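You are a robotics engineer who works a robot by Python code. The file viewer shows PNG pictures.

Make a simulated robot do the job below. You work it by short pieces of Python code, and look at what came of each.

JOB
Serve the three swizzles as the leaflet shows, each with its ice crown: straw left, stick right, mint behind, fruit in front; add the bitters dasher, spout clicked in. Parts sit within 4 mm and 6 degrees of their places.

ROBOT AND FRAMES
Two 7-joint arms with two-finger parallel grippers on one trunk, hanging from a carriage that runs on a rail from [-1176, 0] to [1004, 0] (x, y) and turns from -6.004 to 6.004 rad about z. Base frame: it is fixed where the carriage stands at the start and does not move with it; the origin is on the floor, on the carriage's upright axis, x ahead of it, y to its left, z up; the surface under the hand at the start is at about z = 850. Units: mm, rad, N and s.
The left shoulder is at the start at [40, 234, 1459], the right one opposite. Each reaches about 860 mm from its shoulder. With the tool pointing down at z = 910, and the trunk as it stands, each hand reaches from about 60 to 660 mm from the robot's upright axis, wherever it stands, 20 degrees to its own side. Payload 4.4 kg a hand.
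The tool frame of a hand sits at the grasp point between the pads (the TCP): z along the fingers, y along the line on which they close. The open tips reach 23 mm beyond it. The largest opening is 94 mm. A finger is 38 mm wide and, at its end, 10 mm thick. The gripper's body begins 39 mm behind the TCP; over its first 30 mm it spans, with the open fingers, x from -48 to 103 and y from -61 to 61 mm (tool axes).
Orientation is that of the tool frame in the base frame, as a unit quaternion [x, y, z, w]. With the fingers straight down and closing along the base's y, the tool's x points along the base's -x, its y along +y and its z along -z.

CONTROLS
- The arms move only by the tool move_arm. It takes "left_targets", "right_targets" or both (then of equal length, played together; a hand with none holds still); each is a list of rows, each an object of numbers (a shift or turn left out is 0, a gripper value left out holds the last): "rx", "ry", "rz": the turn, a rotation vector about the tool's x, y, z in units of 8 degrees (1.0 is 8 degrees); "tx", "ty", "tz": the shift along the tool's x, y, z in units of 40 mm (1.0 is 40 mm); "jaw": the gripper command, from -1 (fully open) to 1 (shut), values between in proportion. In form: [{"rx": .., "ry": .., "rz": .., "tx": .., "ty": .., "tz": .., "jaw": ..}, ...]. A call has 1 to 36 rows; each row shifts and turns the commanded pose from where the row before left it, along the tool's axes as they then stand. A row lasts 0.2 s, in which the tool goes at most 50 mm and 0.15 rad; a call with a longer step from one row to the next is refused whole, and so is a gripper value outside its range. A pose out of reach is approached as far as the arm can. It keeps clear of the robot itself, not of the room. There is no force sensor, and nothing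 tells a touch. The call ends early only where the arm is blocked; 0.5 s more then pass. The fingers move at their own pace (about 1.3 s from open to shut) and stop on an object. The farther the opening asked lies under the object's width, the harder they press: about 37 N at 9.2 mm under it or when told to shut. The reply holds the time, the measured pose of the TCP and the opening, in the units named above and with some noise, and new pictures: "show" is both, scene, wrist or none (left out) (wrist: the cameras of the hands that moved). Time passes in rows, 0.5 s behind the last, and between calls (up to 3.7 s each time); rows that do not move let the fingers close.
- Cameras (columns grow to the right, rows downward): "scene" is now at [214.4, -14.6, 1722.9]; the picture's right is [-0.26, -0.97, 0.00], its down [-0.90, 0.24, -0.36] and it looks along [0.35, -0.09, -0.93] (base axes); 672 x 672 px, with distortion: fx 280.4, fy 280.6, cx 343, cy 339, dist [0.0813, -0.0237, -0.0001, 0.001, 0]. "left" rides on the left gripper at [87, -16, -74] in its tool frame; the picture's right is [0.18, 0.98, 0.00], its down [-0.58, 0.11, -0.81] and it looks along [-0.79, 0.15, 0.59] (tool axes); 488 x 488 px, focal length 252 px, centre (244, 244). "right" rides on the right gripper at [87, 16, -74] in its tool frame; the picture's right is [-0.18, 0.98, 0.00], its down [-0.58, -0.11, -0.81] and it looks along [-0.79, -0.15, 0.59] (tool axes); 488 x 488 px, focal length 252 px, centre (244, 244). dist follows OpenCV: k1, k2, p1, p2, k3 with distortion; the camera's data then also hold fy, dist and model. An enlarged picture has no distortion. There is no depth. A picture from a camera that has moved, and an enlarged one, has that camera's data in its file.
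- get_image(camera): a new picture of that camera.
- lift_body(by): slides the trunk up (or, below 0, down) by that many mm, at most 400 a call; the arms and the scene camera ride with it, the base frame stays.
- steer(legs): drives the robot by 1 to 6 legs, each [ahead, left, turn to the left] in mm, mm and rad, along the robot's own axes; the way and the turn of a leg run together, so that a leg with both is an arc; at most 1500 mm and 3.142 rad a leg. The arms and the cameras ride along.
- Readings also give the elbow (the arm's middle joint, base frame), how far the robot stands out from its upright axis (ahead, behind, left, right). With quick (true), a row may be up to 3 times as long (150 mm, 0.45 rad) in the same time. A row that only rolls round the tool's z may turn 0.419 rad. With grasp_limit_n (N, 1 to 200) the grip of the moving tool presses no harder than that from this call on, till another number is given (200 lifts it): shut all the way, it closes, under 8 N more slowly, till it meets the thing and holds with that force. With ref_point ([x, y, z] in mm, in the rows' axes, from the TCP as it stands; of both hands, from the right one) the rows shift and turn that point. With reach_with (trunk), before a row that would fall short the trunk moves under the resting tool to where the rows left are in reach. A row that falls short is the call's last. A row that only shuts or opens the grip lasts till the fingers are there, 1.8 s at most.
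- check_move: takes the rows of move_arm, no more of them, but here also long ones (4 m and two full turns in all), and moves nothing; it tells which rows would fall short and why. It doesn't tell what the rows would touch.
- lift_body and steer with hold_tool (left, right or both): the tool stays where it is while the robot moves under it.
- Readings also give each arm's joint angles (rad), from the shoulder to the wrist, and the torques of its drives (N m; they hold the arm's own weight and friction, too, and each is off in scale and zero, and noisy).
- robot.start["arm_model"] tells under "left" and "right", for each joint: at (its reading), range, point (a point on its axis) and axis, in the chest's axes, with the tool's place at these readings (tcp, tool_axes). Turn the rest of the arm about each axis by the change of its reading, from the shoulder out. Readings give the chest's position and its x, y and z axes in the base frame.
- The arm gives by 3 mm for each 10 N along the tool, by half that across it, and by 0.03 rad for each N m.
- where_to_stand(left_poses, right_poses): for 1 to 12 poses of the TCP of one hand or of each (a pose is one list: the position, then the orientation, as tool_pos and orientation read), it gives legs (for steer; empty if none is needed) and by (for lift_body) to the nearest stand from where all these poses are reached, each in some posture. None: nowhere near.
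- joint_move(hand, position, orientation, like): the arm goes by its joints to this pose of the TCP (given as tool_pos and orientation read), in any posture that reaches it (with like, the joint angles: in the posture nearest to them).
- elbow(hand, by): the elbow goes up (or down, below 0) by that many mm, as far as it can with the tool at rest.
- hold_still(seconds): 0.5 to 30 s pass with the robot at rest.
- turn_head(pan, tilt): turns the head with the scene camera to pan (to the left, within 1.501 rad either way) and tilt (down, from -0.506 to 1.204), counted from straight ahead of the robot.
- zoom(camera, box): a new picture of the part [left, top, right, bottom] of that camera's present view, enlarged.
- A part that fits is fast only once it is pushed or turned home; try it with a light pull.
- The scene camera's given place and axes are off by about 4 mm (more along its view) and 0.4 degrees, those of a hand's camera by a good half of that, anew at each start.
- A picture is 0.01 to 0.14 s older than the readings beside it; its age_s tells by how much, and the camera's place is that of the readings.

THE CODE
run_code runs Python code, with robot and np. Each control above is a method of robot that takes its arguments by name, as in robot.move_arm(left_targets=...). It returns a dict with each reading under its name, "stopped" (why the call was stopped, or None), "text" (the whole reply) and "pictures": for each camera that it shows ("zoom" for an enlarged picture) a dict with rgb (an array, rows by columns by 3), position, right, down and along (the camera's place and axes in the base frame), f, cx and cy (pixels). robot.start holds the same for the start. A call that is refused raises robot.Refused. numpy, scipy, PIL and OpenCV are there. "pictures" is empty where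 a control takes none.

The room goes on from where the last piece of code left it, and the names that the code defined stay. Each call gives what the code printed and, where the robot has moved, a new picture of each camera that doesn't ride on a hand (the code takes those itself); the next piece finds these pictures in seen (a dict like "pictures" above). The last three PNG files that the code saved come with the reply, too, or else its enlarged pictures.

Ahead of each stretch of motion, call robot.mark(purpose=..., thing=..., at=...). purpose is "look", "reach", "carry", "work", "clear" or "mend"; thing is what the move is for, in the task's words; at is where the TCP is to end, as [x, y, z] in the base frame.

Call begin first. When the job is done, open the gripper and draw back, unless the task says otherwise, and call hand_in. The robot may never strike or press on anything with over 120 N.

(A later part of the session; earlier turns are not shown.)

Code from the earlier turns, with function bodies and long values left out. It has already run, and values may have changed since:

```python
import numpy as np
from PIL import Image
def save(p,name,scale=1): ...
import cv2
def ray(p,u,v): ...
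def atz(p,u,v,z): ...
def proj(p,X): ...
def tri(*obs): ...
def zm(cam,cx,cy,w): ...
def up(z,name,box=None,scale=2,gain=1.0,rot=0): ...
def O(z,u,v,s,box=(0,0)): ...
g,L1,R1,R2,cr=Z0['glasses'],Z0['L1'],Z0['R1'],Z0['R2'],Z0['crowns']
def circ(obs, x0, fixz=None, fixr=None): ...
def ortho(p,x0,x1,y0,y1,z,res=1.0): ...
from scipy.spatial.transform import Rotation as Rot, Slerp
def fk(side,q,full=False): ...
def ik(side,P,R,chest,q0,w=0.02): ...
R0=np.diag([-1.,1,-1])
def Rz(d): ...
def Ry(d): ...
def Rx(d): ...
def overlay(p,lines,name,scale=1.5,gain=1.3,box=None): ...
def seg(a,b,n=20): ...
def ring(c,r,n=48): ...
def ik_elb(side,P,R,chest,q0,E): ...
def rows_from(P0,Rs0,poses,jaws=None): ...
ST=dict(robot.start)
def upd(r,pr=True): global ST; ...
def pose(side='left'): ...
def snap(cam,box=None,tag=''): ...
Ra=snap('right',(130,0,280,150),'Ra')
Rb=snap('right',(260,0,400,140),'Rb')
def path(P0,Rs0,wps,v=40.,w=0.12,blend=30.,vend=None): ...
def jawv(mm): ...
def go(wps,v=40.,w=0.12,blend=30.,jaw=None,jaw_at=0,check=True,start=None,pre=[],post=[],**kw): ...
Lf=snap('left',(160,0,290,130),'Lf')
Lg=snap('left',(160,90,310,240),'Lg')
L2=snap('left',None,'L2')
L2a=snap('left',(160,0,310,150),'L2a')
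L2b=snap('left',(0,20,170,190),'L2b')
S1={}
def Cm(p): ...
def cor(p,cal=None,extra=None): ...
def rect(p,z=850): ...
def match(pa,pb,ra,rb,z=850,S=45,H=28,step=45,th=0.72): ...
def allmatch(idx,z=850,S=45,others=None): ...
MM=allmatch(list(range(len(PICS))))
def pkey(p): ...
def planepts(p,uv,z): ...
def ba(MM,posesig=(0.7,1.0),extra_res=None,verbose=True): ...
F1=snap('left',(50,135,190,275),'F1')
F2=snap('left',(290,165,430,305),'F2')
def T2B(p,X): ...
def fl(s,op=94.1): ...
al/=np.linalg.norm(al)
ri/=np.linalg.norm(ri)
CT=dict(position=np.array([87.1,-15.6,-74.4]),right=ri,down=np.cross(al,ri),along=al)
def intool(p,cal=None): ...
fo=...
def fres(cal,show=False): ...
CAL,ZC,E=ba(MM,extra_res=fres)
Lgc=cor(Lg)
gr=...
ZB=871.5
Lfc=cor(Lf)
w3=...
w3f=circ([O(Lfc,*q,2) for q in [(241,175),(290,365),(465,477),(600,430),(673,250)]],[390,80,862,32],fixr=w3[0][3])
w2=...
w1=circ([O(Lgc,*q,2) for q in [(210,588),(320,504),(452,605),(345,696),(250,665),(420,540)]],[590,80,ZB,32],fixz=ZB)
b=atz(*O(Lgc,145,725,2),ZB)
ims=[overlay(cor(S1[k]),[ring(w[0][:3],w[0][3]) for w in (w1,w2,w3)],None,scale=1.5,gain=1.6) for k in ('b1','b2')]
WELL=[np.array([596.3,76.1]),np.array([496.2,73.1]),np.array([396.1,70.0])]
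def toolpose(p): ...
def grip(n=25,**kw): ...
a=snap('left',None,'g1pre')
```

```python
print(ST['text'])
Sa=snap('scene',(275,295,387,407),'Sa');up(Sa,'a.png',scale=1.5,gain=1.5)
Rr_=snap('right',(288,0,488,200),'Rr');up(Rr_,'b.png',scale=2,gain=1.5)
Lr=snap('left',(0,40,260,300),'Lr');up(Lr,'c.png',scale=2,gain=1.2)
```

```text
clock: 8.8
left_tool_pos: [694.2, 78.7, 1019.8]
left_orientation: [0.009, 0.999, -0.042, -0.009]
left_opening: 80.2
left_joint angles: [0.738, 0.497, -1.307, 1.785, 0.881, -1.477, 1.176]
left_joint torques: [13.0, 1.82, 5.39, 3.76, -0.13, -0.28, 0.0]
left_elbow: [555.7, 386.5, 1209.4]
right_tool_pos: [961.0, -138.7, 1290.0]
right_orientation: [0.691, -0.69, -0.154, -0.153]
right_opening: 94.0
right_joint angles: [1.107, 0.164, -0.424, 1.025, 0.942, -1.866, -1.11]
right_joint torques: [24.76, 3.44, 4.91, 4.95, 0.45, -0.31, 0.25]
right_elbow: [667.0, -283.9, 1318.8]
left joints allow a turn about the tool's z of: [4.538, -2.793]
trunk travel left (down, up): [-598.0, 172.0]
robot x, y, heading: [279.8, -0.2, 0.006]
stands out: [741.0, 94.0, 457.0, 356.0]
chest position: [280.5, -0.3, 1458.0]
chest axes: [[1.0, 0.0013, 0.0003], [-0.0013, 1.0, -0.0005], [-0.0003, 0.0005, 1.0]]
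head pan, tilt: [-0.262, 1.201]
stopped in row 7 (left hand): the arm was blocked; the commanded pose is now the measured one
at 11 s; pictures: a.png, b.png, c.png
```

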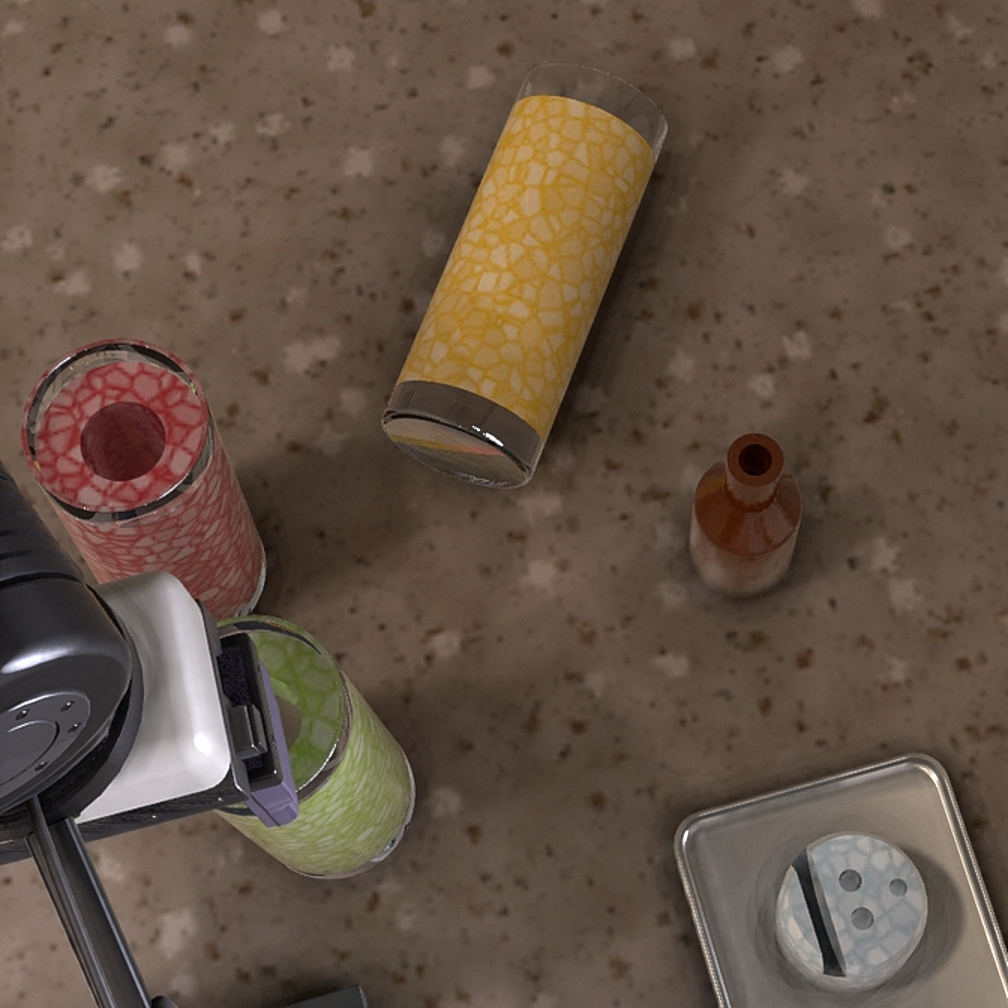

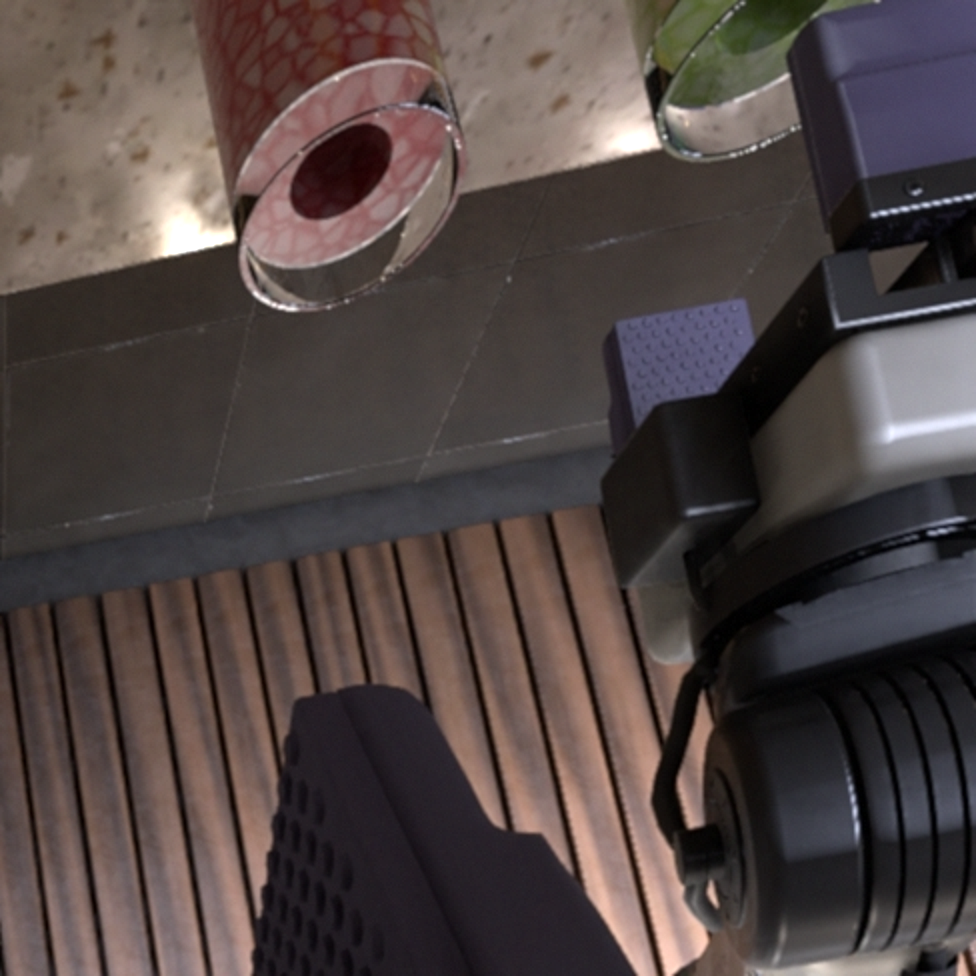

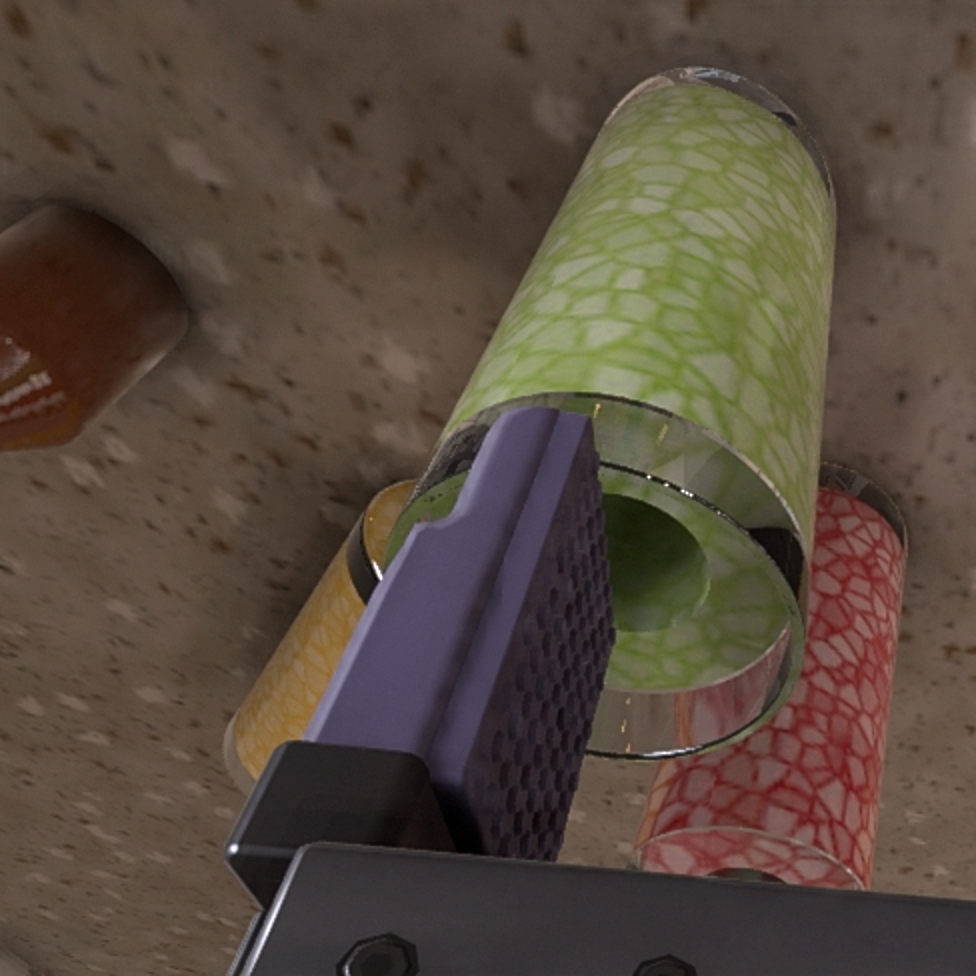

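```python
Lc_=cor(Lr)
print('rim',circ([O(Lc_,*q,2) for q in [(806,640),(660,760),(386,565),(620,463),(730,514),(760,722),(425,492)]],[700,30,998.5,30],fixz=998.5))
print('base',circ([O(Lc_,*q,2) for q in [(700,66),(625,96),(833,185),(780,95)]],[700,30,ZC,30],fixz=ZC))
Sb=snap('scene',(275,295,387,407),'Sb');print('diff',np.abs(cv2.GaussianBlur(Sb['rgb'].astype(float)-Sa['rgb'],(0,0),2)).max())
Sc=cor(Sa)
print('red',atz(*O(Sc,122,441,1.5),983.6),'bottle',tri(O(Sc,754,459,1.5),O(cor(g),869,279,1.5),O(cor(L2b),22,562,2)))
e1=[atz(*O(Sc,*q,1.5),ZC+29) for q in [(384,420),(528,72)]];e2=[atz(*O(Sc,*q,1.5),ZC+29) for q in [(532,480),(667,130)]]
print(e1,e2)
b0=(e1[0]+e2[0])/2;b1=(e1[1]+e2[1])/2;print(b0,b1,np.linalg.norm(b1-b0),np.degrees(np.arctan2(*(b1-b0)[1::-1])))
```

```text
rim (array([712.7,  33.8, 998.5,  29.9]), 1.63)
base (array([715.9,  22.4, 850.6,  28.5]), 0.34)
diff 1.3519888427091673
red [810.8  56.1 983.6] bottle (array([ 766.1, -140.2,  943.9]), [0.6, 0.8, 0.3])
[array([837.6, -26.7, 879.6]), array([ 961.7, -112.6,  879.6])] [array([801.4, -72.3, 879.6]), array([ 923.9, -157. ,  879.6])]
[819.5 -49.5 879.6] [ 942.8 -134.8  879.6] 149.89429866559482 -34.671039911508096
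at 11 s; pictures: 079_zoom.png
```

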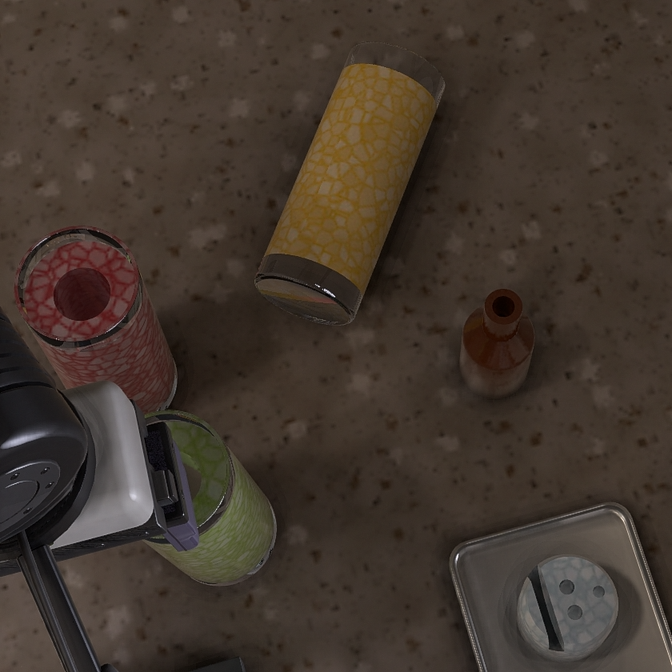

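```python
robot.mark(purpose='mend',thing='green swizzle glass',at=[715,24,1045])
P,R=pose()
ps=[(P+[0,-.5,1.5],R),(P+[0,-1,3.5],R),(P+[0,-1,7],R),(P+[0,-1,13],R)]
ps+=path(ps[-1][0],R,[(P+[0,-1,26],R),((715,24,1045),R0)],v=20,w=0.03,blend=10)
js=[None]*len(ps);js[5]=-1.
r=upd(robot.move_arm(left_targets=rows_from(P,R,ps,js)))
a=snap('left',None,'g1pre');print(toolpose(a)[0])
overlay(cor(a),[ring((715.9,22.4,998.5),29),ring((715.9,22.4,ZC),29)],'a.png',scale=2,gain=1.1)
```

```text
t 13.7 stopped None | L [714.8, 24.5, 1044.2] [-0.002, 1.0, 0.014, 0.003] open 94.0 | chest [280.4, 0.0, 1459.2] | Relb [667.0, -283.9, 1318.8] Lelb [588.5, 321.9, 1216.1]
[ 715.    23.6 1044.6]
at 14 s; pictures: scene, a.png
```

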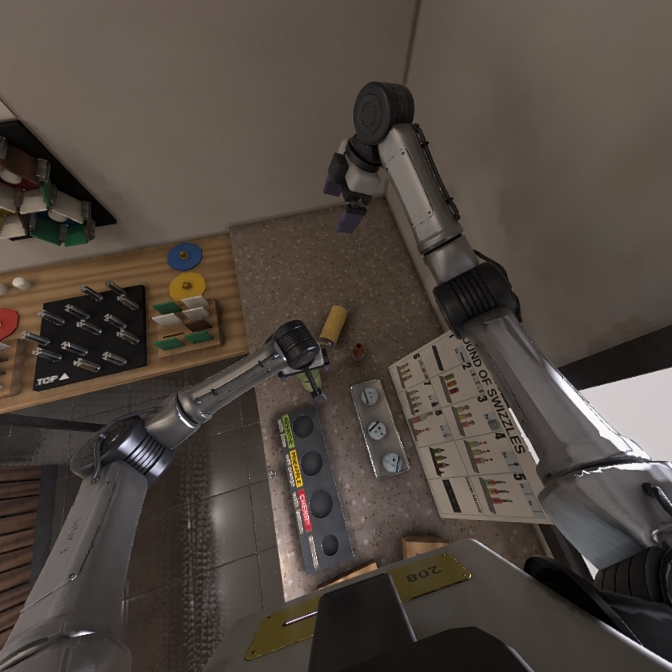

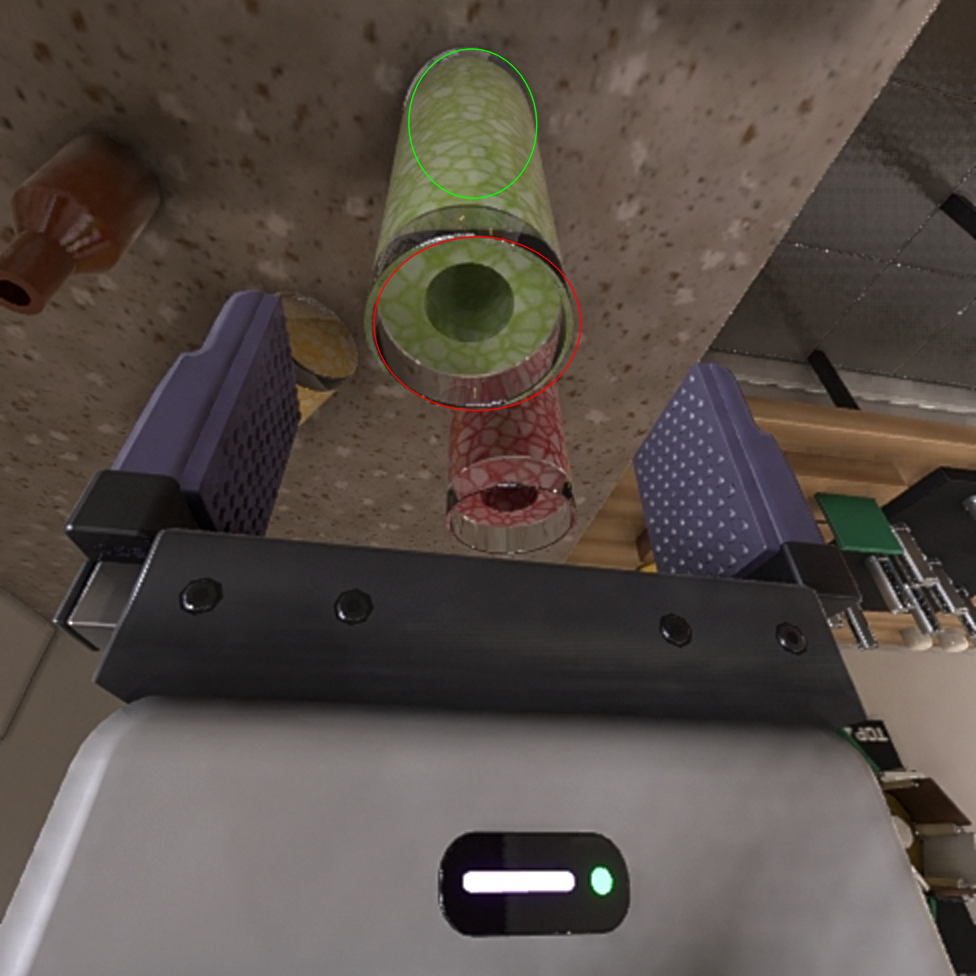

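```python
from scipy.ndimage import map_coordinates
from scipy.optimize import minimize
def gray(p,s=1.0): return cv2.GaussianBlur(np.log(p['rgb'].astype(np.float32).mean(2)+8),(0,0),s)
def fitring(p,c0,r,sign=1,search=6,dr=0.4,fitr=True,ang=(0,360),step=0.5):
    """edge fit of a horizontal circle; sign=+1: brighter outside"""
    G=gray(p);t=np.radians(np.linspace(*ang,72,endpoint=False));U=np.stack([np.cos(t),np.sin(t),0*t],1)
    def sc(x):
        c=np.array([x[0],x[1],c0[2]]);rr=x[2] if fitr else r
        a=proj(p,c+U*(rr+dr));b=proj(p,c+U*(rr-dr))
        d=map_coordinates(G,a.T[::-1],order=1,mode='nearest')-map_coordinates(G,b.T[::-1],order=1,mode='nearest')
        return -np.mean(np.tanh((d*sign if sign else np.abs(d))/0.25))
    best=min(((sc([c0[0]+i,c0[1]+j,r]),i,j) for i in np.arange(-search,search+.01,step) for j in np.arange(-search,search+.01,step)))
    x0=np.array([c0[0]+best[1],c0[1]+best[2],r])
    s=minimize(sc,x0,method='Nelder-Mead',options=dict(initial_simplex=np.vstack([x0,x0+np.eye(3)*.3]),xatol=.01))
    return np.array([s.x[0],s.x[1],c0[2]]),round(float(s.x[2] if fitr else r),2),round(-float(s.fun),2)
def around(cam,X,w,tag=''):
    p=cor(dict(robot.get_image(camera=cam)['pictures'][cam],cam=cam));u,v=proj(p,X)[0];n=p['rgb'].shape[0]
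    u=np.clip(u,w/2,n-w/2);v=np.clip(v,w/2,n-w/2)
    return snap(cam,[float(round(x)) for x in (u-w/2,v-w/2,u+w/2,v+w/2)],tag)
print(fitring(cor(L2a),(693.4,86.7,983.6),13.5,dr=.6))
a=around('left',(715,20,990),140);c,rr,s=fitring(cor(a),(715,20.5,983.6),13.5,dr=.6);print(c,rr,s)
assert s>0.4
robot.mark(purpose='reach',thing='green swizzle glass',at=[c[0],c[1],985])
go([((c[0],c[1],1030),R0),((c[0],c[1],985),R0)],v=20,blend=8,jaw=84)
a=snap('left',None,'g1pre')
overlay(cor(a),[ring((*c[:2],998.5),29),ring((*c[:2],ZC),29)],'a.png',scale=2,gain=1.1)
```

```text
(array([693.5,  86.4, 983.6]), 13.48, 0.86)
[716.3  20.3 983.6] 13.28 0.84
t 15.1 stopped None | L [716.2, 20.5, 985.5] [0.0, 1.0, -0.002, 0.004] open 83.9 | chest [280.5, 0.0, 1459.2] | Relb [667.0, -283.9, 1318.8] Lelb [575.3, 311.1, 1198.2]
  rows 5 err [-0.1  0.2  0.5] deg [-0.23, -0.46, 0.0]
at 15 s; pictures: scene, a.png
```

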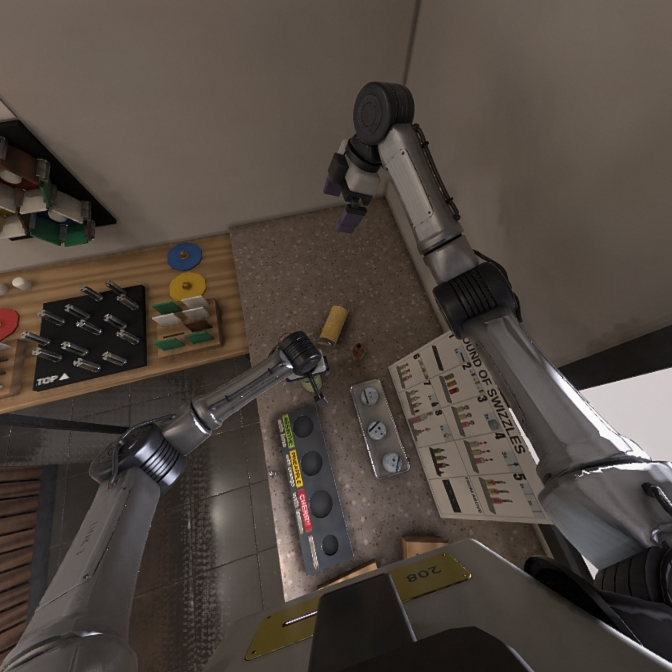

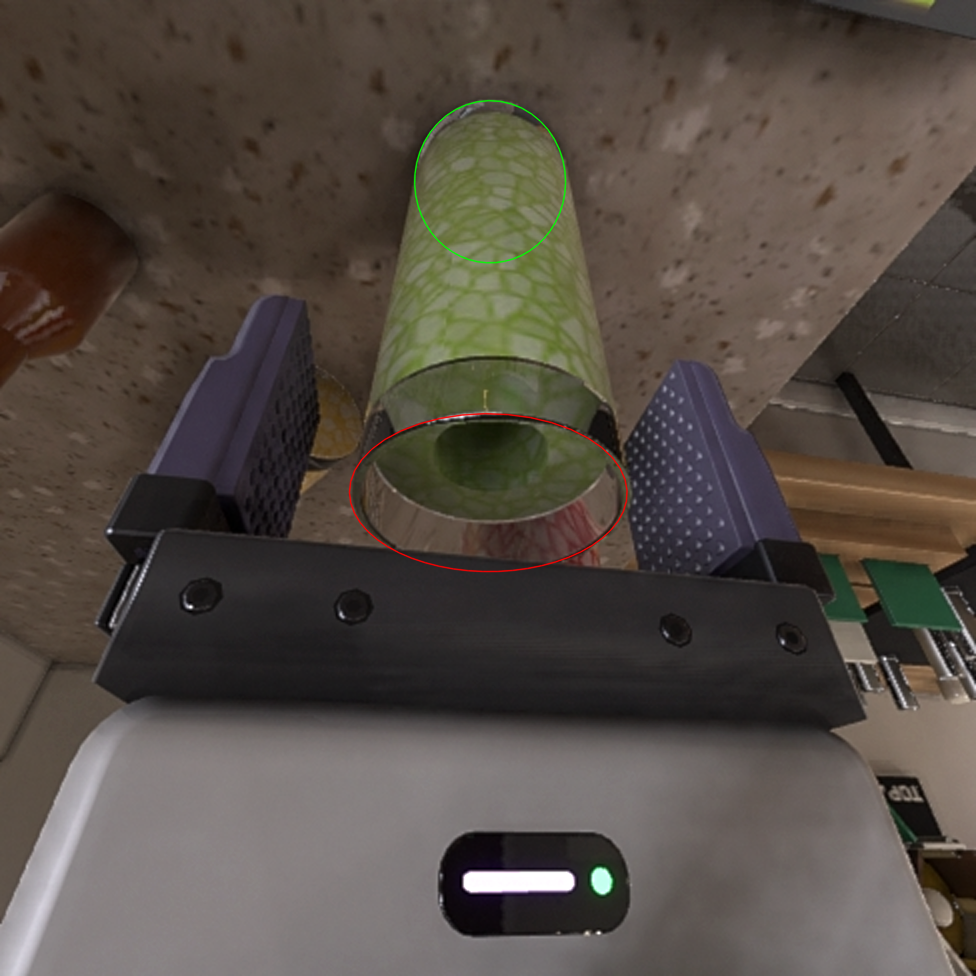

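```python
grip(25)
P,R=pose();b=snap('left',(170,20,320,170),'g1held')
robot.mark(purpose='carry',thing='green swizzle glass',at=[*WELL[0],995])
go([(P+[0,0,40],R),((*WELL[0],P[2]+48),R),((*WELL[0],P[2]+27),R)],v=30,blend=22)
a=snap('left',(170,20,320,170),'g1hover')
print(toolpose(b)[0],toolpose(a)[0])
Rg=R.T;gb=Rg@(np.array([c[0],c[1],ZC])-toolpose(b)[0]);print('base in tool',gb)
Pa,Ra_=toolpose(a);print('base now',Pa+Ra_@gb)
overlay(cor(a),[ring((*WELL[0],ZB),31.4),ring(Pa+Ra_@gb,29)],'a.png',scale=2,gain=1.5)
s=around('scene',(*WELL[0],ZB),80);overlay(cor(s),[ring((*WELL[0],ZB),31.4),ring(Pa+Ra_@gb,29)],'b.png',scale=1.5,gain=1.5)
```

```text
t 17.2 stopped None | L [716.2, 20.9, 985.3] [0.0, 1.0, -0.002, 0.004] open 57.6 | chest [280.4, 0.1, 1459.1] | Relb [667.0, -283.9, 1318.8] Lelb [575.3, 311.1, 1198.2]
t 19.5 stopped None | L [597.3, 76.8, 1012.1] [0.0, 1.0, -0.002, -0.001] open 57.6 | chest [280.1, 0.8, 1459.9] | Relb [665.2, -284.4, 1318.3] Lelb [524.0, 394.5, 1185.0]
  rows 9 err [ 1.   0.7 -0.2] deg [0.0, 0.57, -0.0]
[716.5  20.4 985.3] [ 595.7   74.9 1012.7]
base in tool [  1.3   0.5 134.7]
base now [594.6  74.9 878. ]
at 19 s; pictures: scene, a.png, b.png
```

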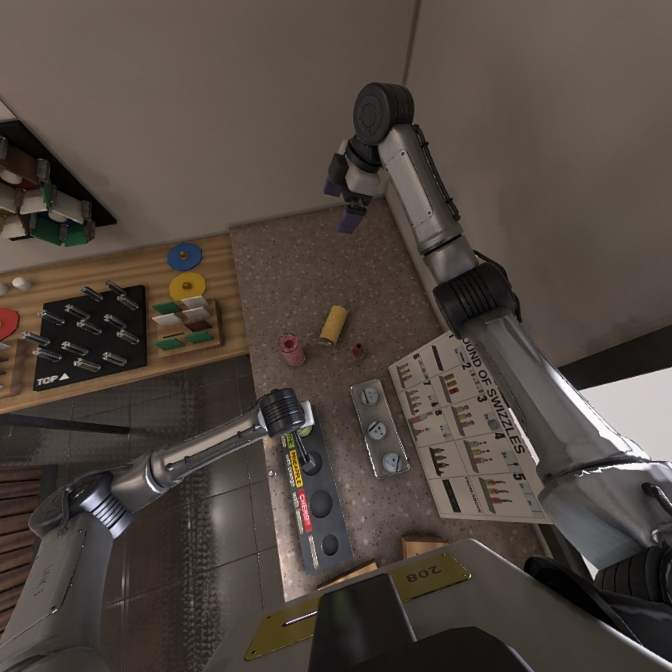

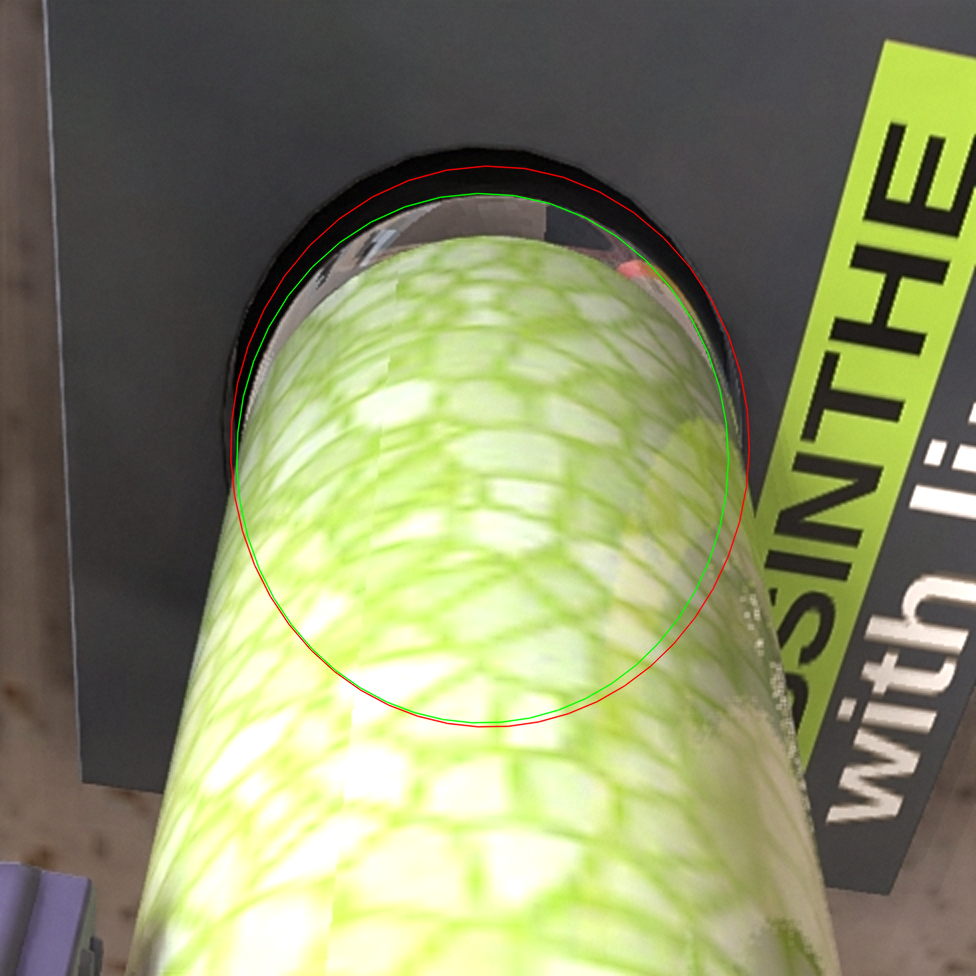

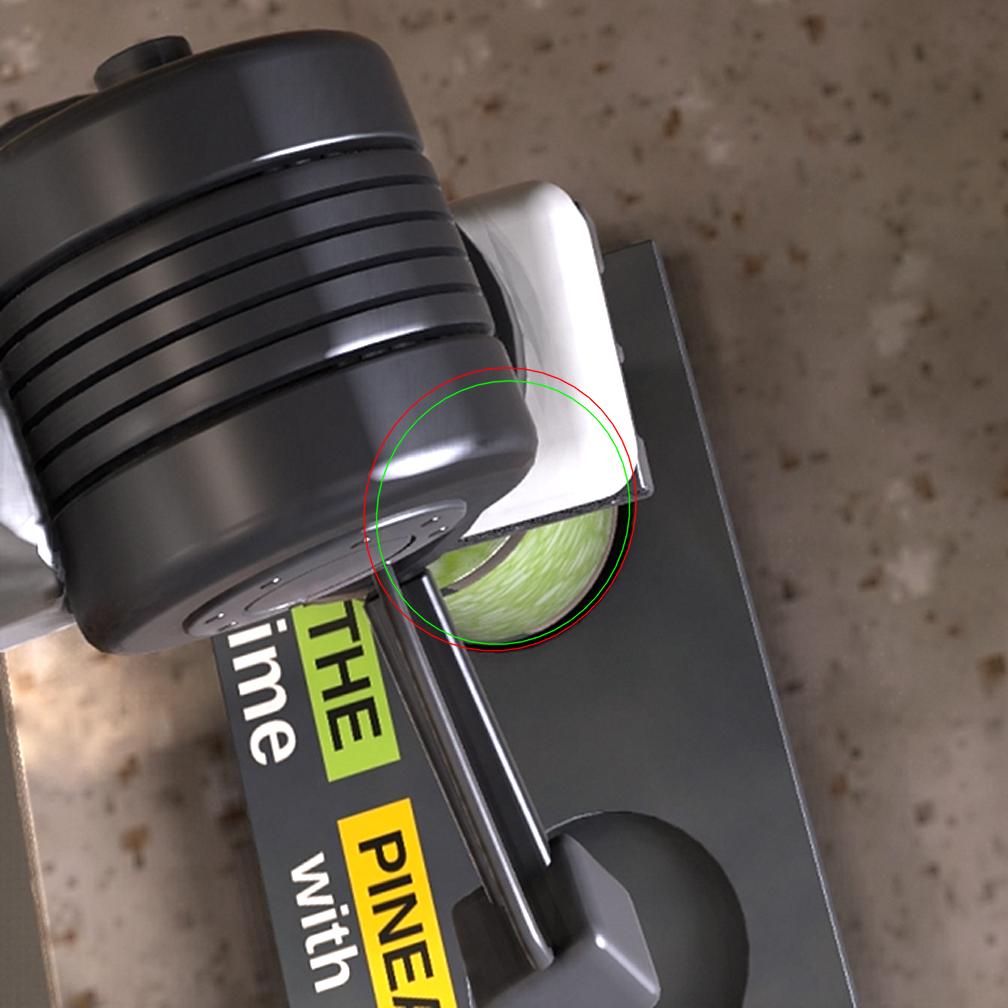

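```python
ac=cor(a)
wc=fitring(ac,(*WELL[0],ZB),31.4,sign=1,fitr=False,ang=(105,255),search=4);print(wc)
gc=circ([O(ac,*q,2) for q in [(490,194),(380,222),(300,298),(252,390),(600,222),(690,310),(730,410)]],[595,75,878,29],fixz=878,fixr=29);print(gc)
d=wc[0][:2]-gc[0][:2];print(d)
def rel(*ds,R=None,**kw):
    P,Rn=pose();return go([(P+np.array(d,float),Rn if R is None else R) for d in ds],**kw)
P,R=pose()
robot.mark(purpose='carry',thing='green swizzle glass',at=(P+[d[0],d[1],-18]).tolist())
rel((d[0],d[1],-4),(d[0],d[1],-18.3),v=6,blend=2)
a2=snap('left',(170,20,320,170),'g1down');up(a2,'a.png',scale=2,gain=1.3)
```

```text
(array([595.2,  74.4, 871.5]), 31.4, 0.83)
(array([594.7,  75.8, 878. ,  29. ]), 0.35)
[ 0.5 -1.4]
t 20.9 stopped None | L [595.3, 75.2, 994.9] [0.0, 1.0, -0.001, -0.001] open 57.6 | chest [280.0, 0.9, 1460.0] | Relb [665.2, -284.4, 1318.3] Lelb [519.5, 391.4, 1180.7]
  rows 6 err [-2.5 -0.2  1.1] deg [0.11, 0.0, -0.0]
at 21 s; pictures: scene, a.png
```

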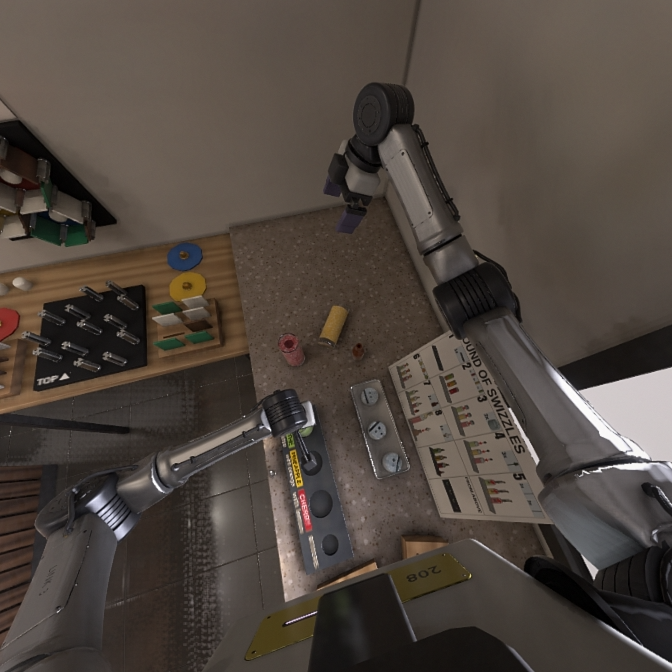

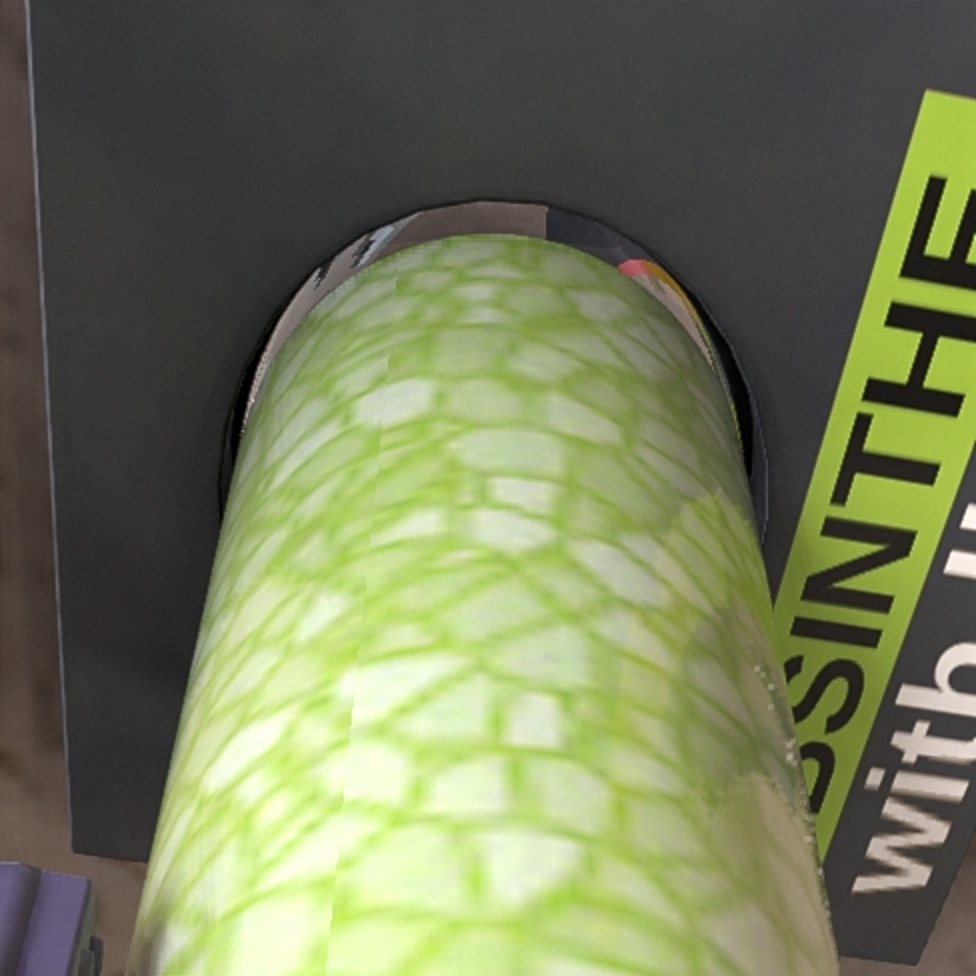

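```python
CMD=None
def meas():
    p=robot.get_image(camera='left')['pictures']['left'];Pc,Rc_=toolpose(p);P,R=pose()
    return (P+Pc)/2,Rot.from_matrix(np.array([R,Rc_,Rc_])).mean().as_matrix()
def sync(k=0.4):
    global CMD
    P,R=meas()
    if CMD is None or k>=1: CMD=(P,R);return np.zeros(3),np.zeros(3)
    e=P-CMD[0];w=Rot.from_matrix(R@CMD[1].T).as_rotvec()
    CMD=(CMD[0]+k*e,Rot.from_rotvec(k*w).as_matrix()@CMD[1]);return e,np.degrees(w)
def play(ps,js=None,pre=[],post=[],check=True,k=0.4,**kw):
    global CMD
    rows=list(pre)+rows_from(*CMD,ps,js)+list(post)
    assert len(rows)<=36,len(rows)
    if check:
        c=robot.check_move(left_targets=rows)
        if 'every row is in reach' not in c['text']: print('CHECK',c['text']);raise RuntimeError('reach')
    r=upd(robot.move_arm(left_targets=rows,**kw),False)
    CMD=ps[-1];e,w=sync(1 if r['stopped'] else k)
    print('t',r['clock'],'rows',len(rows),'stop',r['stopped'],'TCP',r['left_tool_pos'],'open',r['left_opening'],'err',e.round(1),w.round(2).tolist(),'chest z',r['chest position'][2],'Relb',r['right_elbow'])
    if r['stopped']: raise RuntimeError(r['stopped'])
    return r
def go(wps,v=40.,w=0.12,blend=30.,jaw=None,jaw_at=0,**kw):
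    ps=path(*CMD,wps,v,w,blend);js=[None]*len(ps)
    if jaw is not None: js[min(jaw_at,len(ps)-1)]=jawv(jaw)
    return play(ps,js,**kw)
def rel(*ds,R=None,**kw):
    P,Rn=CMD;return go([(P+np.array(d,float),Rn if R is None else R) for d in ds],**kw)
def grip(n=25):
    r=upd(robot.move_arm(left_targets=[{'jaw':1.0}],grasp_limit_n=n),False);print('grip: opening',r['left_opening']);return r
sync(1)
robot.mark(purpose='clear',thing='green swizzle glass',at=[595,75,1060])
upd(robot.move_arm(left_targets=[{'jaw':jawv(84)}]))
P,R=CMD
robot.mark(purpose='reach',thing='red swizzle glass',at=[810.5,55.7,1040])
go([(P+[0,0,75],R0),((810.5,55.7,1075),R0),((810.5,55.7,1040),R0)],v=38,blend=25)
a=around('left',(810,56,990),140);c,rr,s=fitring(cor(a),(810.5,55.7,983.6),13.4,dr=.6);print(c,rr,s,toolpose(a)[0],CMD[0])
overlay(cor(a),[ring((*c[:2],998.5),29),ring(c,rr)],'a.png',scale=1.5,gain=1.1)
```

```text
t 21.9 stopped None | L [596.9, 74.8, 995.0] [0.0, 1.0, -0.002, 0.002] open 84.6 | chest [280.2, 0.8, 1459.9] | Relb [665.2, -284.4, 1318.3] Lelb [517.8, 389.2, 1183.7]
t 24.5 rows 11 stop None TCP [811.8, 55.8, 1039.9] open 84.6 err [1.2 0.  0.1] [-0.12, -0.18, -0.04] chest z 1460.1 Relb [665.2, -284.4, 1318.3]
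[810.9  56.1 983.6] 13.52 0.9 [ 811.6   55.6 1040.2] [ 811.    55.7 1040. ]
at 25 s; pictures: scene, a.png
```

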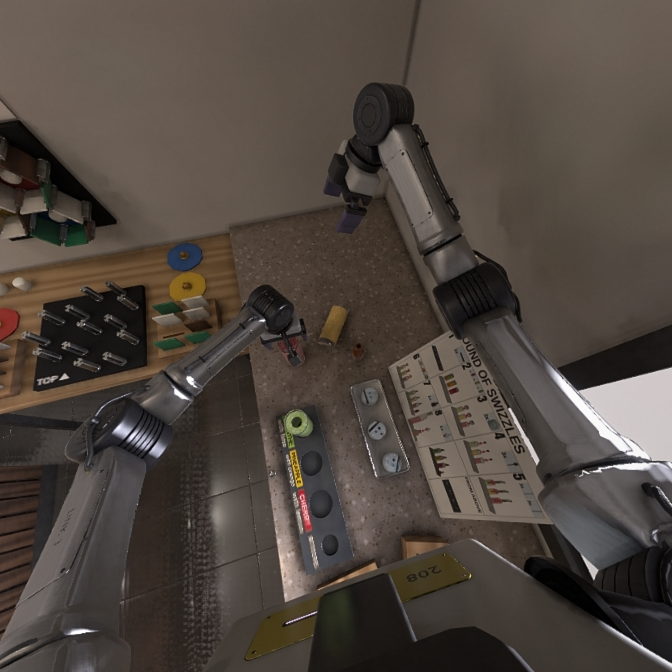

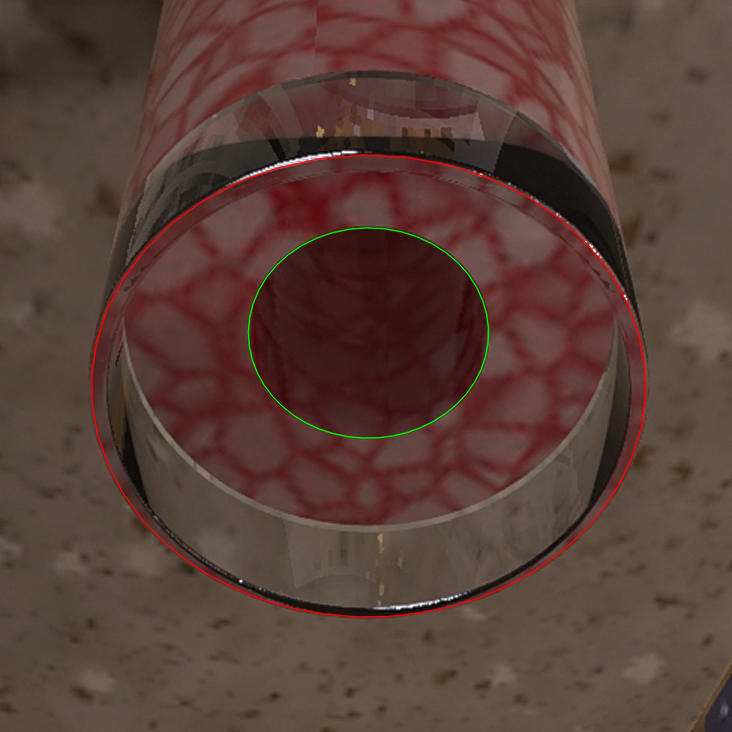

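```python
def planpath(poses,xc,q,zc=1459,pr=True):
    out=[]
    for P,R in poses:
        q,e,er=ik('left',np.array(P,float),R,np.array([xc,0,zc]),q,w=0.1);pts=fk('left',q,True)[2]
        out.append(q)
        if pr: print(np.array(P).round(0),'err',round(e,1),round(er,3),'q',q.round(2).tolist(),'elb',(pts[3]+[xc,0,zc]).round(0))
    return out
def frame(zv,xv):
    zv=np.array(zv,float);zv/=np.linalg.norm(zv);xv=np.array(xv,float);xv-=zv*(xv@zv);xv/=np.linalg.norm(xv);return np.stack([xv,np.cross(zv,xv),zv],1)
ay=np.array([np.cos(np.radians(-35)),np.sin(np.radians(-35)),0]);UP=np.array([0,0,1.])
th=np.radians(20)
Rp=frame(-UP*np.cos(th)-ay*np.sin(th),ay)
h=np.array([0,-1.,0]);Rq=frame(h*np.cos(th)-UP*np.sin(th),UP)
q=np.array(ST['left_joint angles'])
for xc in (500,600):
    print(xc)
    ps=path(np.array([400+xc-280,70,1060.]),R0,[((700+xc-500,-50,1080),Rz(100)@R0),((925,-110,1000),Rp),((925,-110,882),Rp),((900,-90,1050),Rp),((720,-20,1100),frame(ay*np.cos(th)-UP*np.sin(th),UP)),((496,73,1100),Rq),((496,73,985),Rq)],v=120,w=.5)
    planpath(ps,xc,q)
s=around('scene',(880,-70,880),90);up(s,'a.png',scale=1.3,gain=1.5)
```

```text
500
[ 629.   57. 1062.] err 0.0 0.0 q [0.29, 0.44, -1.51, 2.42, 0.35, -1.97, 1.85] elb [ 644.  367. 1123.]
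[ 647.   30. 1067.] err 0.0 0.0 q [0.37, 0.36, -1.51, 2.37, 0.43, -1.99, 2.28] elb [ 672.  338. 1123.]
[ 669.   -4. 1072.] err 0.0 0.0 q [0.45, 0.27, -1.51, 2.28, 0.51, -1.99, 2.8] elb [ 703.  304. 1127.]
[ 693.  -37. 1077.] err 3.3 0.103 q [0.26, 0.19, -1.28, 2.21, 0.35, -1.99, 2.98] elb [ 646.  274. 1101.]
[ 770.  -69. 1055.] err 5.6 0.169 q [0.12, -0.04, -0.97, 1.95, 0.1, -1.99, 2.98] elb [ 602.  195. 1091.]
[ 877.  -97. 1017.] err 3.1 0.077 q [0.23, -0.38, -0.59, 1.38, -0.19, -1.99, 2.98] elb [ 644.   79. 1133.]
[ 925. -110.  932.] err 8.6 0.245 q [0.44, -0.38, -0.53, 0.87, 0.01, -1.69, 2.98] elb [ 711.   80. 1162.]
[911. -99. 977.] err 7.2 0.198 q [0.36, -0.38, -0.53, 1.11, -0.09, -1.89, 2.98] elb [ 686.   80. 1149.]
[ 878.  -82. 1056.] err 4.1 0.132 q [0.15, -0.38, -0.55, 1.62, -0.27, -1.99, 2.98] elb [ 616.   80. 1125.]
[ 823.  -60. 1072.] err 0.0 0.0 q [-0.16, -0.29, -0.62, 2.02, -0.32, -1.71, 2.98] elb [ 508.  108. 1106.]
[ 767.  -38. 1087.] err 0.0 0.0 q [-0.48, -0.09, -0.67, 2.27, -0.26, -1.1, 2.98] elb [ 391.  180. 1118.]
[ 701.  -12. 1100.] err 0.0 0.0 q [-0.68, 0.18, -0.68, 2.32, -0.15, -0.44, 2.98] elb [ 323.  283. 1156.]
[ 593.   33. 1100.] err 0.0 0.0 q [-0.6, 0.72, -0.92, 2.42, 0.05, -0.31, 2.96] elb [ 388.  462. 1202.]
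[ 498.   72. 1084.] err 0.0 0.0 q [-0.25, 1.01, -1.44, 2.38, 0.16, -0.14, 2.84] elb [ 489.  535. 1240.]
[ 496.   73. 1014.] err 0.0 0.0 q [-0.16, 0.94, -1.51, 2.14, 0.17, 0.02, 2.85] elb [ 501.  518. 1216.]
[496.  73. 985.] err 0.0 0.0 q [-0.13, 0.9, -1.53, 2.04, 0.17, 0.08, 2.86] elb [ 507.  508. 1204.]
600
[ 729.   57. 1062.] err 0.0 0.0 q [0.3, 0.45, -1.51, 2.43, 0.35, -1.97, 1.85] elb [ 744.  368. 1123.]
[ 746.   31. 1067.] err 0.0 0.0 q [0.37, 0.37, -1.51, 2.37, 0.43, -1.99, 2.27] elb [ 771.  339. 1123.]
[ 768.   -2. 1072.] err 0.0 0.0 q [0.45, 0.27, -1.51, 2.28, 0.51, -1.99, 2.78] elb [ 802.  305. 1127.]
[ 790.  -35. 1077.] err 3.0 0.094 q [0.28, 0.19, -1.31, 2.22, 0.37, -1.99, 2.98] elb [ 753.  277. 1103.]
[ 838.  -68. 1056.] err 5.9 0.18 q [0.03, -0.03, -0.99, 2.01, 0.03, -1.99, 2.98] elb [ 670.  196. 1086.]
[ 907. -101. 1011.] err 4.2 0.134 q [0.02, -0.38, -0.65, 1.56, -0.31, -1.99, 2.98] elb [ 671.   77. 1119.]
[ 925. -110.  913.] err 7.9 0.226 q [0.13, -0.38, -0.56, 1.18, -0.19, -1.76, 2.98] elb [ 710.   80. 1124.]
[908. -97. 993.] err 6.1 0.186 q [0.03, -0.38, -0.61, 1.51, -0.3, -1.99, 2.98] elb [ 675.   78. 1119.]
[ 872.  -79. 1058.] err 2.6 0.082 q [-0.17, -0.38, -0.68, 1.89, -0.45, -1.99, 2.98] elb [ 605.   77. 1120.]
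[ 817.  -58. 1073.] err 0.0 0.0 q [-0.49, -0.24, -0.77, 2.21, -0.47, -1.57, 2.98] elb [ 492.  124. 1132.]
[ 762.  -36. 1088.] err 0.0 0.0 q [-0.82, -0.03, -0.76, 2.34, -0.42, -0.83, 2.98] elb [ 382.  202. 1187.]
[ 695.  -10. 1100.] err 0.0 0.0 q [-0.99, 0.24, -0.71, 2.32, -0.32, -0.19, 2.98] elb [ 345.  303. 1237.]
[ 589.   34. 1100.] err 0.0 0.0 q [-0.91, 0.72, -0.92, 2.36, -0.25, -0.11, 2.98] elb [ 416.  462. 1261.]
[ 497.   72. 1082.] err 0.0 0.0 q [-0.62, 0.97, -1.33, 2.28, -0.24, -0.04, 2.94] elb [ 508.  527. 1263.]
[ 496.   73. 1014.] err 0.0 0.0 q [-0.54, 0.89, -1.33, 2.06, -0.21, 0.09, 2.97] elb [ 513.  507. 1234.]
[496.  73. 985.] err 0.0 0.0 q [-0.51, 0.86, -1.34, 1.96, -0.21, 0.15, 2.98] elb [ 515.  497. 1221.]
at 25 s; pictures: a.png
```

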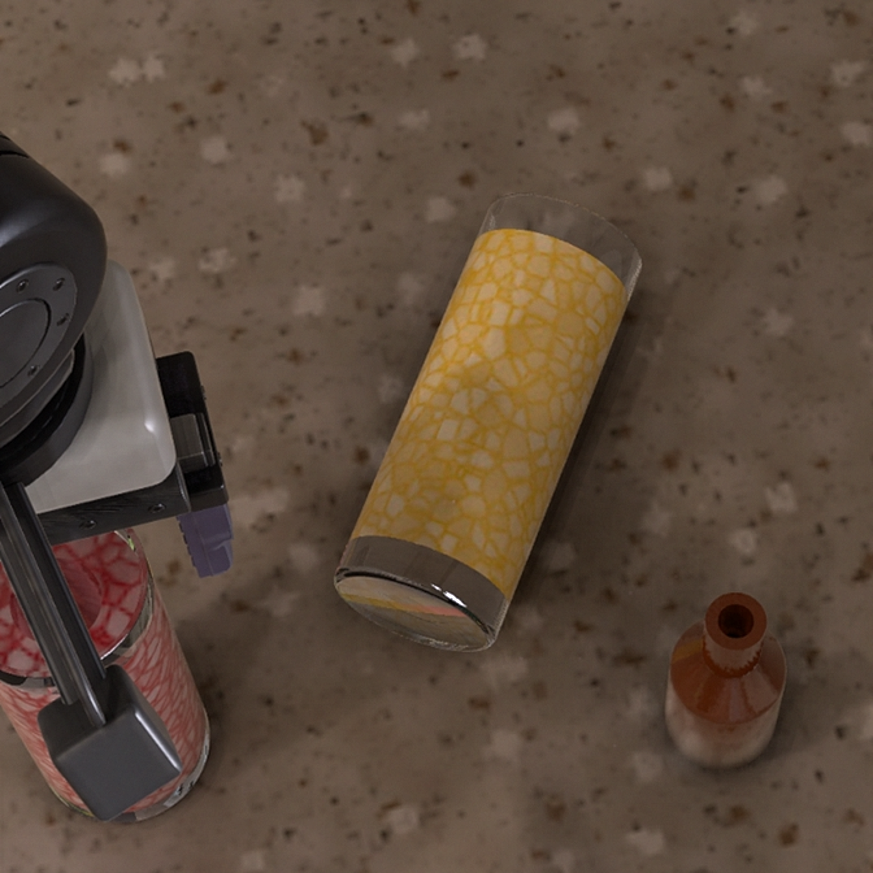

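```python
for xc,thd in ((560,30),(640,30)):
    th=np.radians(thd);print(xc,thd)
    Rp=frame(-UP*np.cos(th)-ay*np.sin(th),-ay)
    h=np.array([0.2,-.98,0]);Rq=frame(h*np.cos(th)-UP*np.sin(th),-UP)
    G=np.array([925,-105,884.])
    ps=path(np.array([400+xc-280,70,1060.]),R0,[((880,-70,1020),Rz(-30)@R0),(G-Rp[:,2]*70,Rp),(G,Rp),(G+[0,0,60],Rp),((850,-50,1080),frame(-UP,-ay)),((720,20,1150),frame(ay*np.cos(th)-UP*np.sin(th),-UP)),((496,73,1150),Rq),((496,73,985),Rq)],v=120,w=.5,blend=1)
    planpath(ps[::2]+[ps[-1]],xc,np.array([.3,.45,-1.5,2.4,.35,-1.9,1.8]))
    planpath([(G,Rp)],xc,np.array([.6,.3,-1.5,1.4,.35,-1.9,1.]))
```

```text
560 30
[ 718.   43. 1052.] err 0.0 0.0 q [0.41, 0.42, -1.53, 2.34, 0.45, -1.9, 1.59] elb [ 743.  359. 1135.]
[ 888.  -76. 1011.] err 0.0 0.0 q [0.68, 0.1, -1.43, 1.66, 0.74, -1.69, 0.93] elb [ 841.  241. 1170.]
[ 925. -105.  940.] err 0.0 0.0 q [0.72, -0.24, -1.38, 0.82, 0.94, -1.75, 0.49] elb [ 838.  114. 1194.]
[ 814.  -31. 1099.] err 0.0 0.0 q [0.52, 0.26, -1.4, 2.25, 0.36, -1.85, 0.97] elb [ 789.  302. 1141.]
[ 666.   33. 1150.] err 11.5 0.167 q [0.2, 0.63, -1.98, 2.49, -1.14, -1.32, 1.13] elb [ 651.  432. 1144.]
[ 496.   73. 1086.] err 0.0 0.0 q [0.26, 0.78, -2.39, 2.38, -1.17, -0.93, 1.04] elb [ 651.  481. 1180.]
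[496.  73. 985.] err 0.0 0.0 q [0.27, 0.7, -2.34, 2.06, -1.3, -0.83, 1.37] elb [ 659.  458. 1163.]
[496.  73. 985.] err 0.0 0.0 q [0.27, 0.7, -2.34, 2.06, -1.3, -0.83, 1.37] elb [ 659.  458. 1163.]
[ 925. -105.  884.] err 1.0 0.015 q [0.72, -0.38, -1.53, 0.43, 1.04, -1.52, 0.33] elb [ 823.   66. 1208.]
640 30
[ 789.   36. 1050.] err 0.0 0.0 q [0.41, 0.4, -1.56, 2.34, 0.44, -1.91, 1.59] elb [ 821.  351. 1131.]
[916. -97. 984.] err 0.0 0.0 q [0.6, -0.0, -1.45, 1.54, 0.79, -1.78, 0.92] elb [ 894.  203. 1152.]
[910. -94. 971.] err 0.0 0.0 q [0.6, -0.05, -1.44, 1.41, 0.89, -1.84, 0.83] elb [ 892.  185. 1153.]
[ 801.  -24. 1106.] err 0.0 0.0 q [0.5, 0.25, -1.71, 2.42, 0.11, -1.93, 1.2] elb [ 855.  296. 1132.]
[ 651.   36. 1150.] err 3.4 0.051 q [0.34, 0.36, -2.49, 2.49, -1.2, -1.77, 1.17] elb [ 777.  349. 1115.]
[ 496.   73. 1082.] err 0.0 0.0 q [0.15, 0.62, -2.55, 2.24, -1.31, -1.14, 1.1] elb [ 701.  439. 1145.]
[496.  73. 985.] err 0.0 0.0 q [0.18, 0.56, -2.51, 1.95, -1.35, -1.06, 1.39] elb [ 713.  417. 1132.]
[496.  73. 985.] err 0.0 0.0 q [0.18, 0.56, -2.51, 1.95, -1.35, -1.06, 1.39] elb [ 713.  417. 1132.]
[ 925. -105.  884.] err 0.0 0.0 q [0.5, -0.23, -1.32, 0.89, 0.72, -1.72, 0.53] elb [ 858.  120. 1149.]
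at 25 s; pictures: none, as the robot has not moved
```

```python
robot.mark(purpose='reach',thing='red swizzle glass',at=[810.7,56,985])
go([((810.5,56,985),R0)],v=22)
grip(25)
b=snap('left',(170,20,320,170),'g3held');P,R=CMD
robot.mark(purpose='carry',thing='red swizzle glass',at=[*WELL[2],995])
go([(P+[0,0,50],R0),((660,-20,P[2]+55),R0),((530,-20,P[2]+55),R0),((*WELL[2],P[2]+52),R0),((*WELL[2],P[2]+27),R0)],v=38,blend=50)
a=snap('left',(170,20,320,170),'g3hover');ac=cor(a)
wc=fitring(ac,(*WELL[2],ZB),31.4,sign=1,fitr=False,ang=(105,255),search=4);print(wc)
Pb,Rb_=toolpose(b);gb=Rb_.T@(np.array([c[0],c[1],ZC])-Pb);Pa,Ra_=toolpose(a);gn=Pa+Ra_@gb;print(gb,gn)
overlay(ac,[ring(wc[0],31.4),ring(gn,29)],'a.png',scale=2,gain=1.5)
```

```text
t 26.0 rows 5 stop None TCP [811.0, 55.5, 984.8] open 84.6 err [ 0.3 -0.9 -0.2] [-0.16, -0.23, -0.1] chest z 1460.1 Relb [665.2, -284.4, 1318.3]
grip: opening 57.9
t 31.6 rows 16 stop None TCP [396.6, 70.6, 1011.9] open 57.9 err [ 0.6  0.5 -0.1] [-0.2, -0.23, -0.09] chest z 1459.7 Relb [665.2, -284.4, 1318.3]
(array([395.3,  69. , 871.5]), 31.4, 0.9)
[  0.1   1.4 134.6] [397.2  71.3 877.1]
at 32 s; pictures: scene, a.png
```

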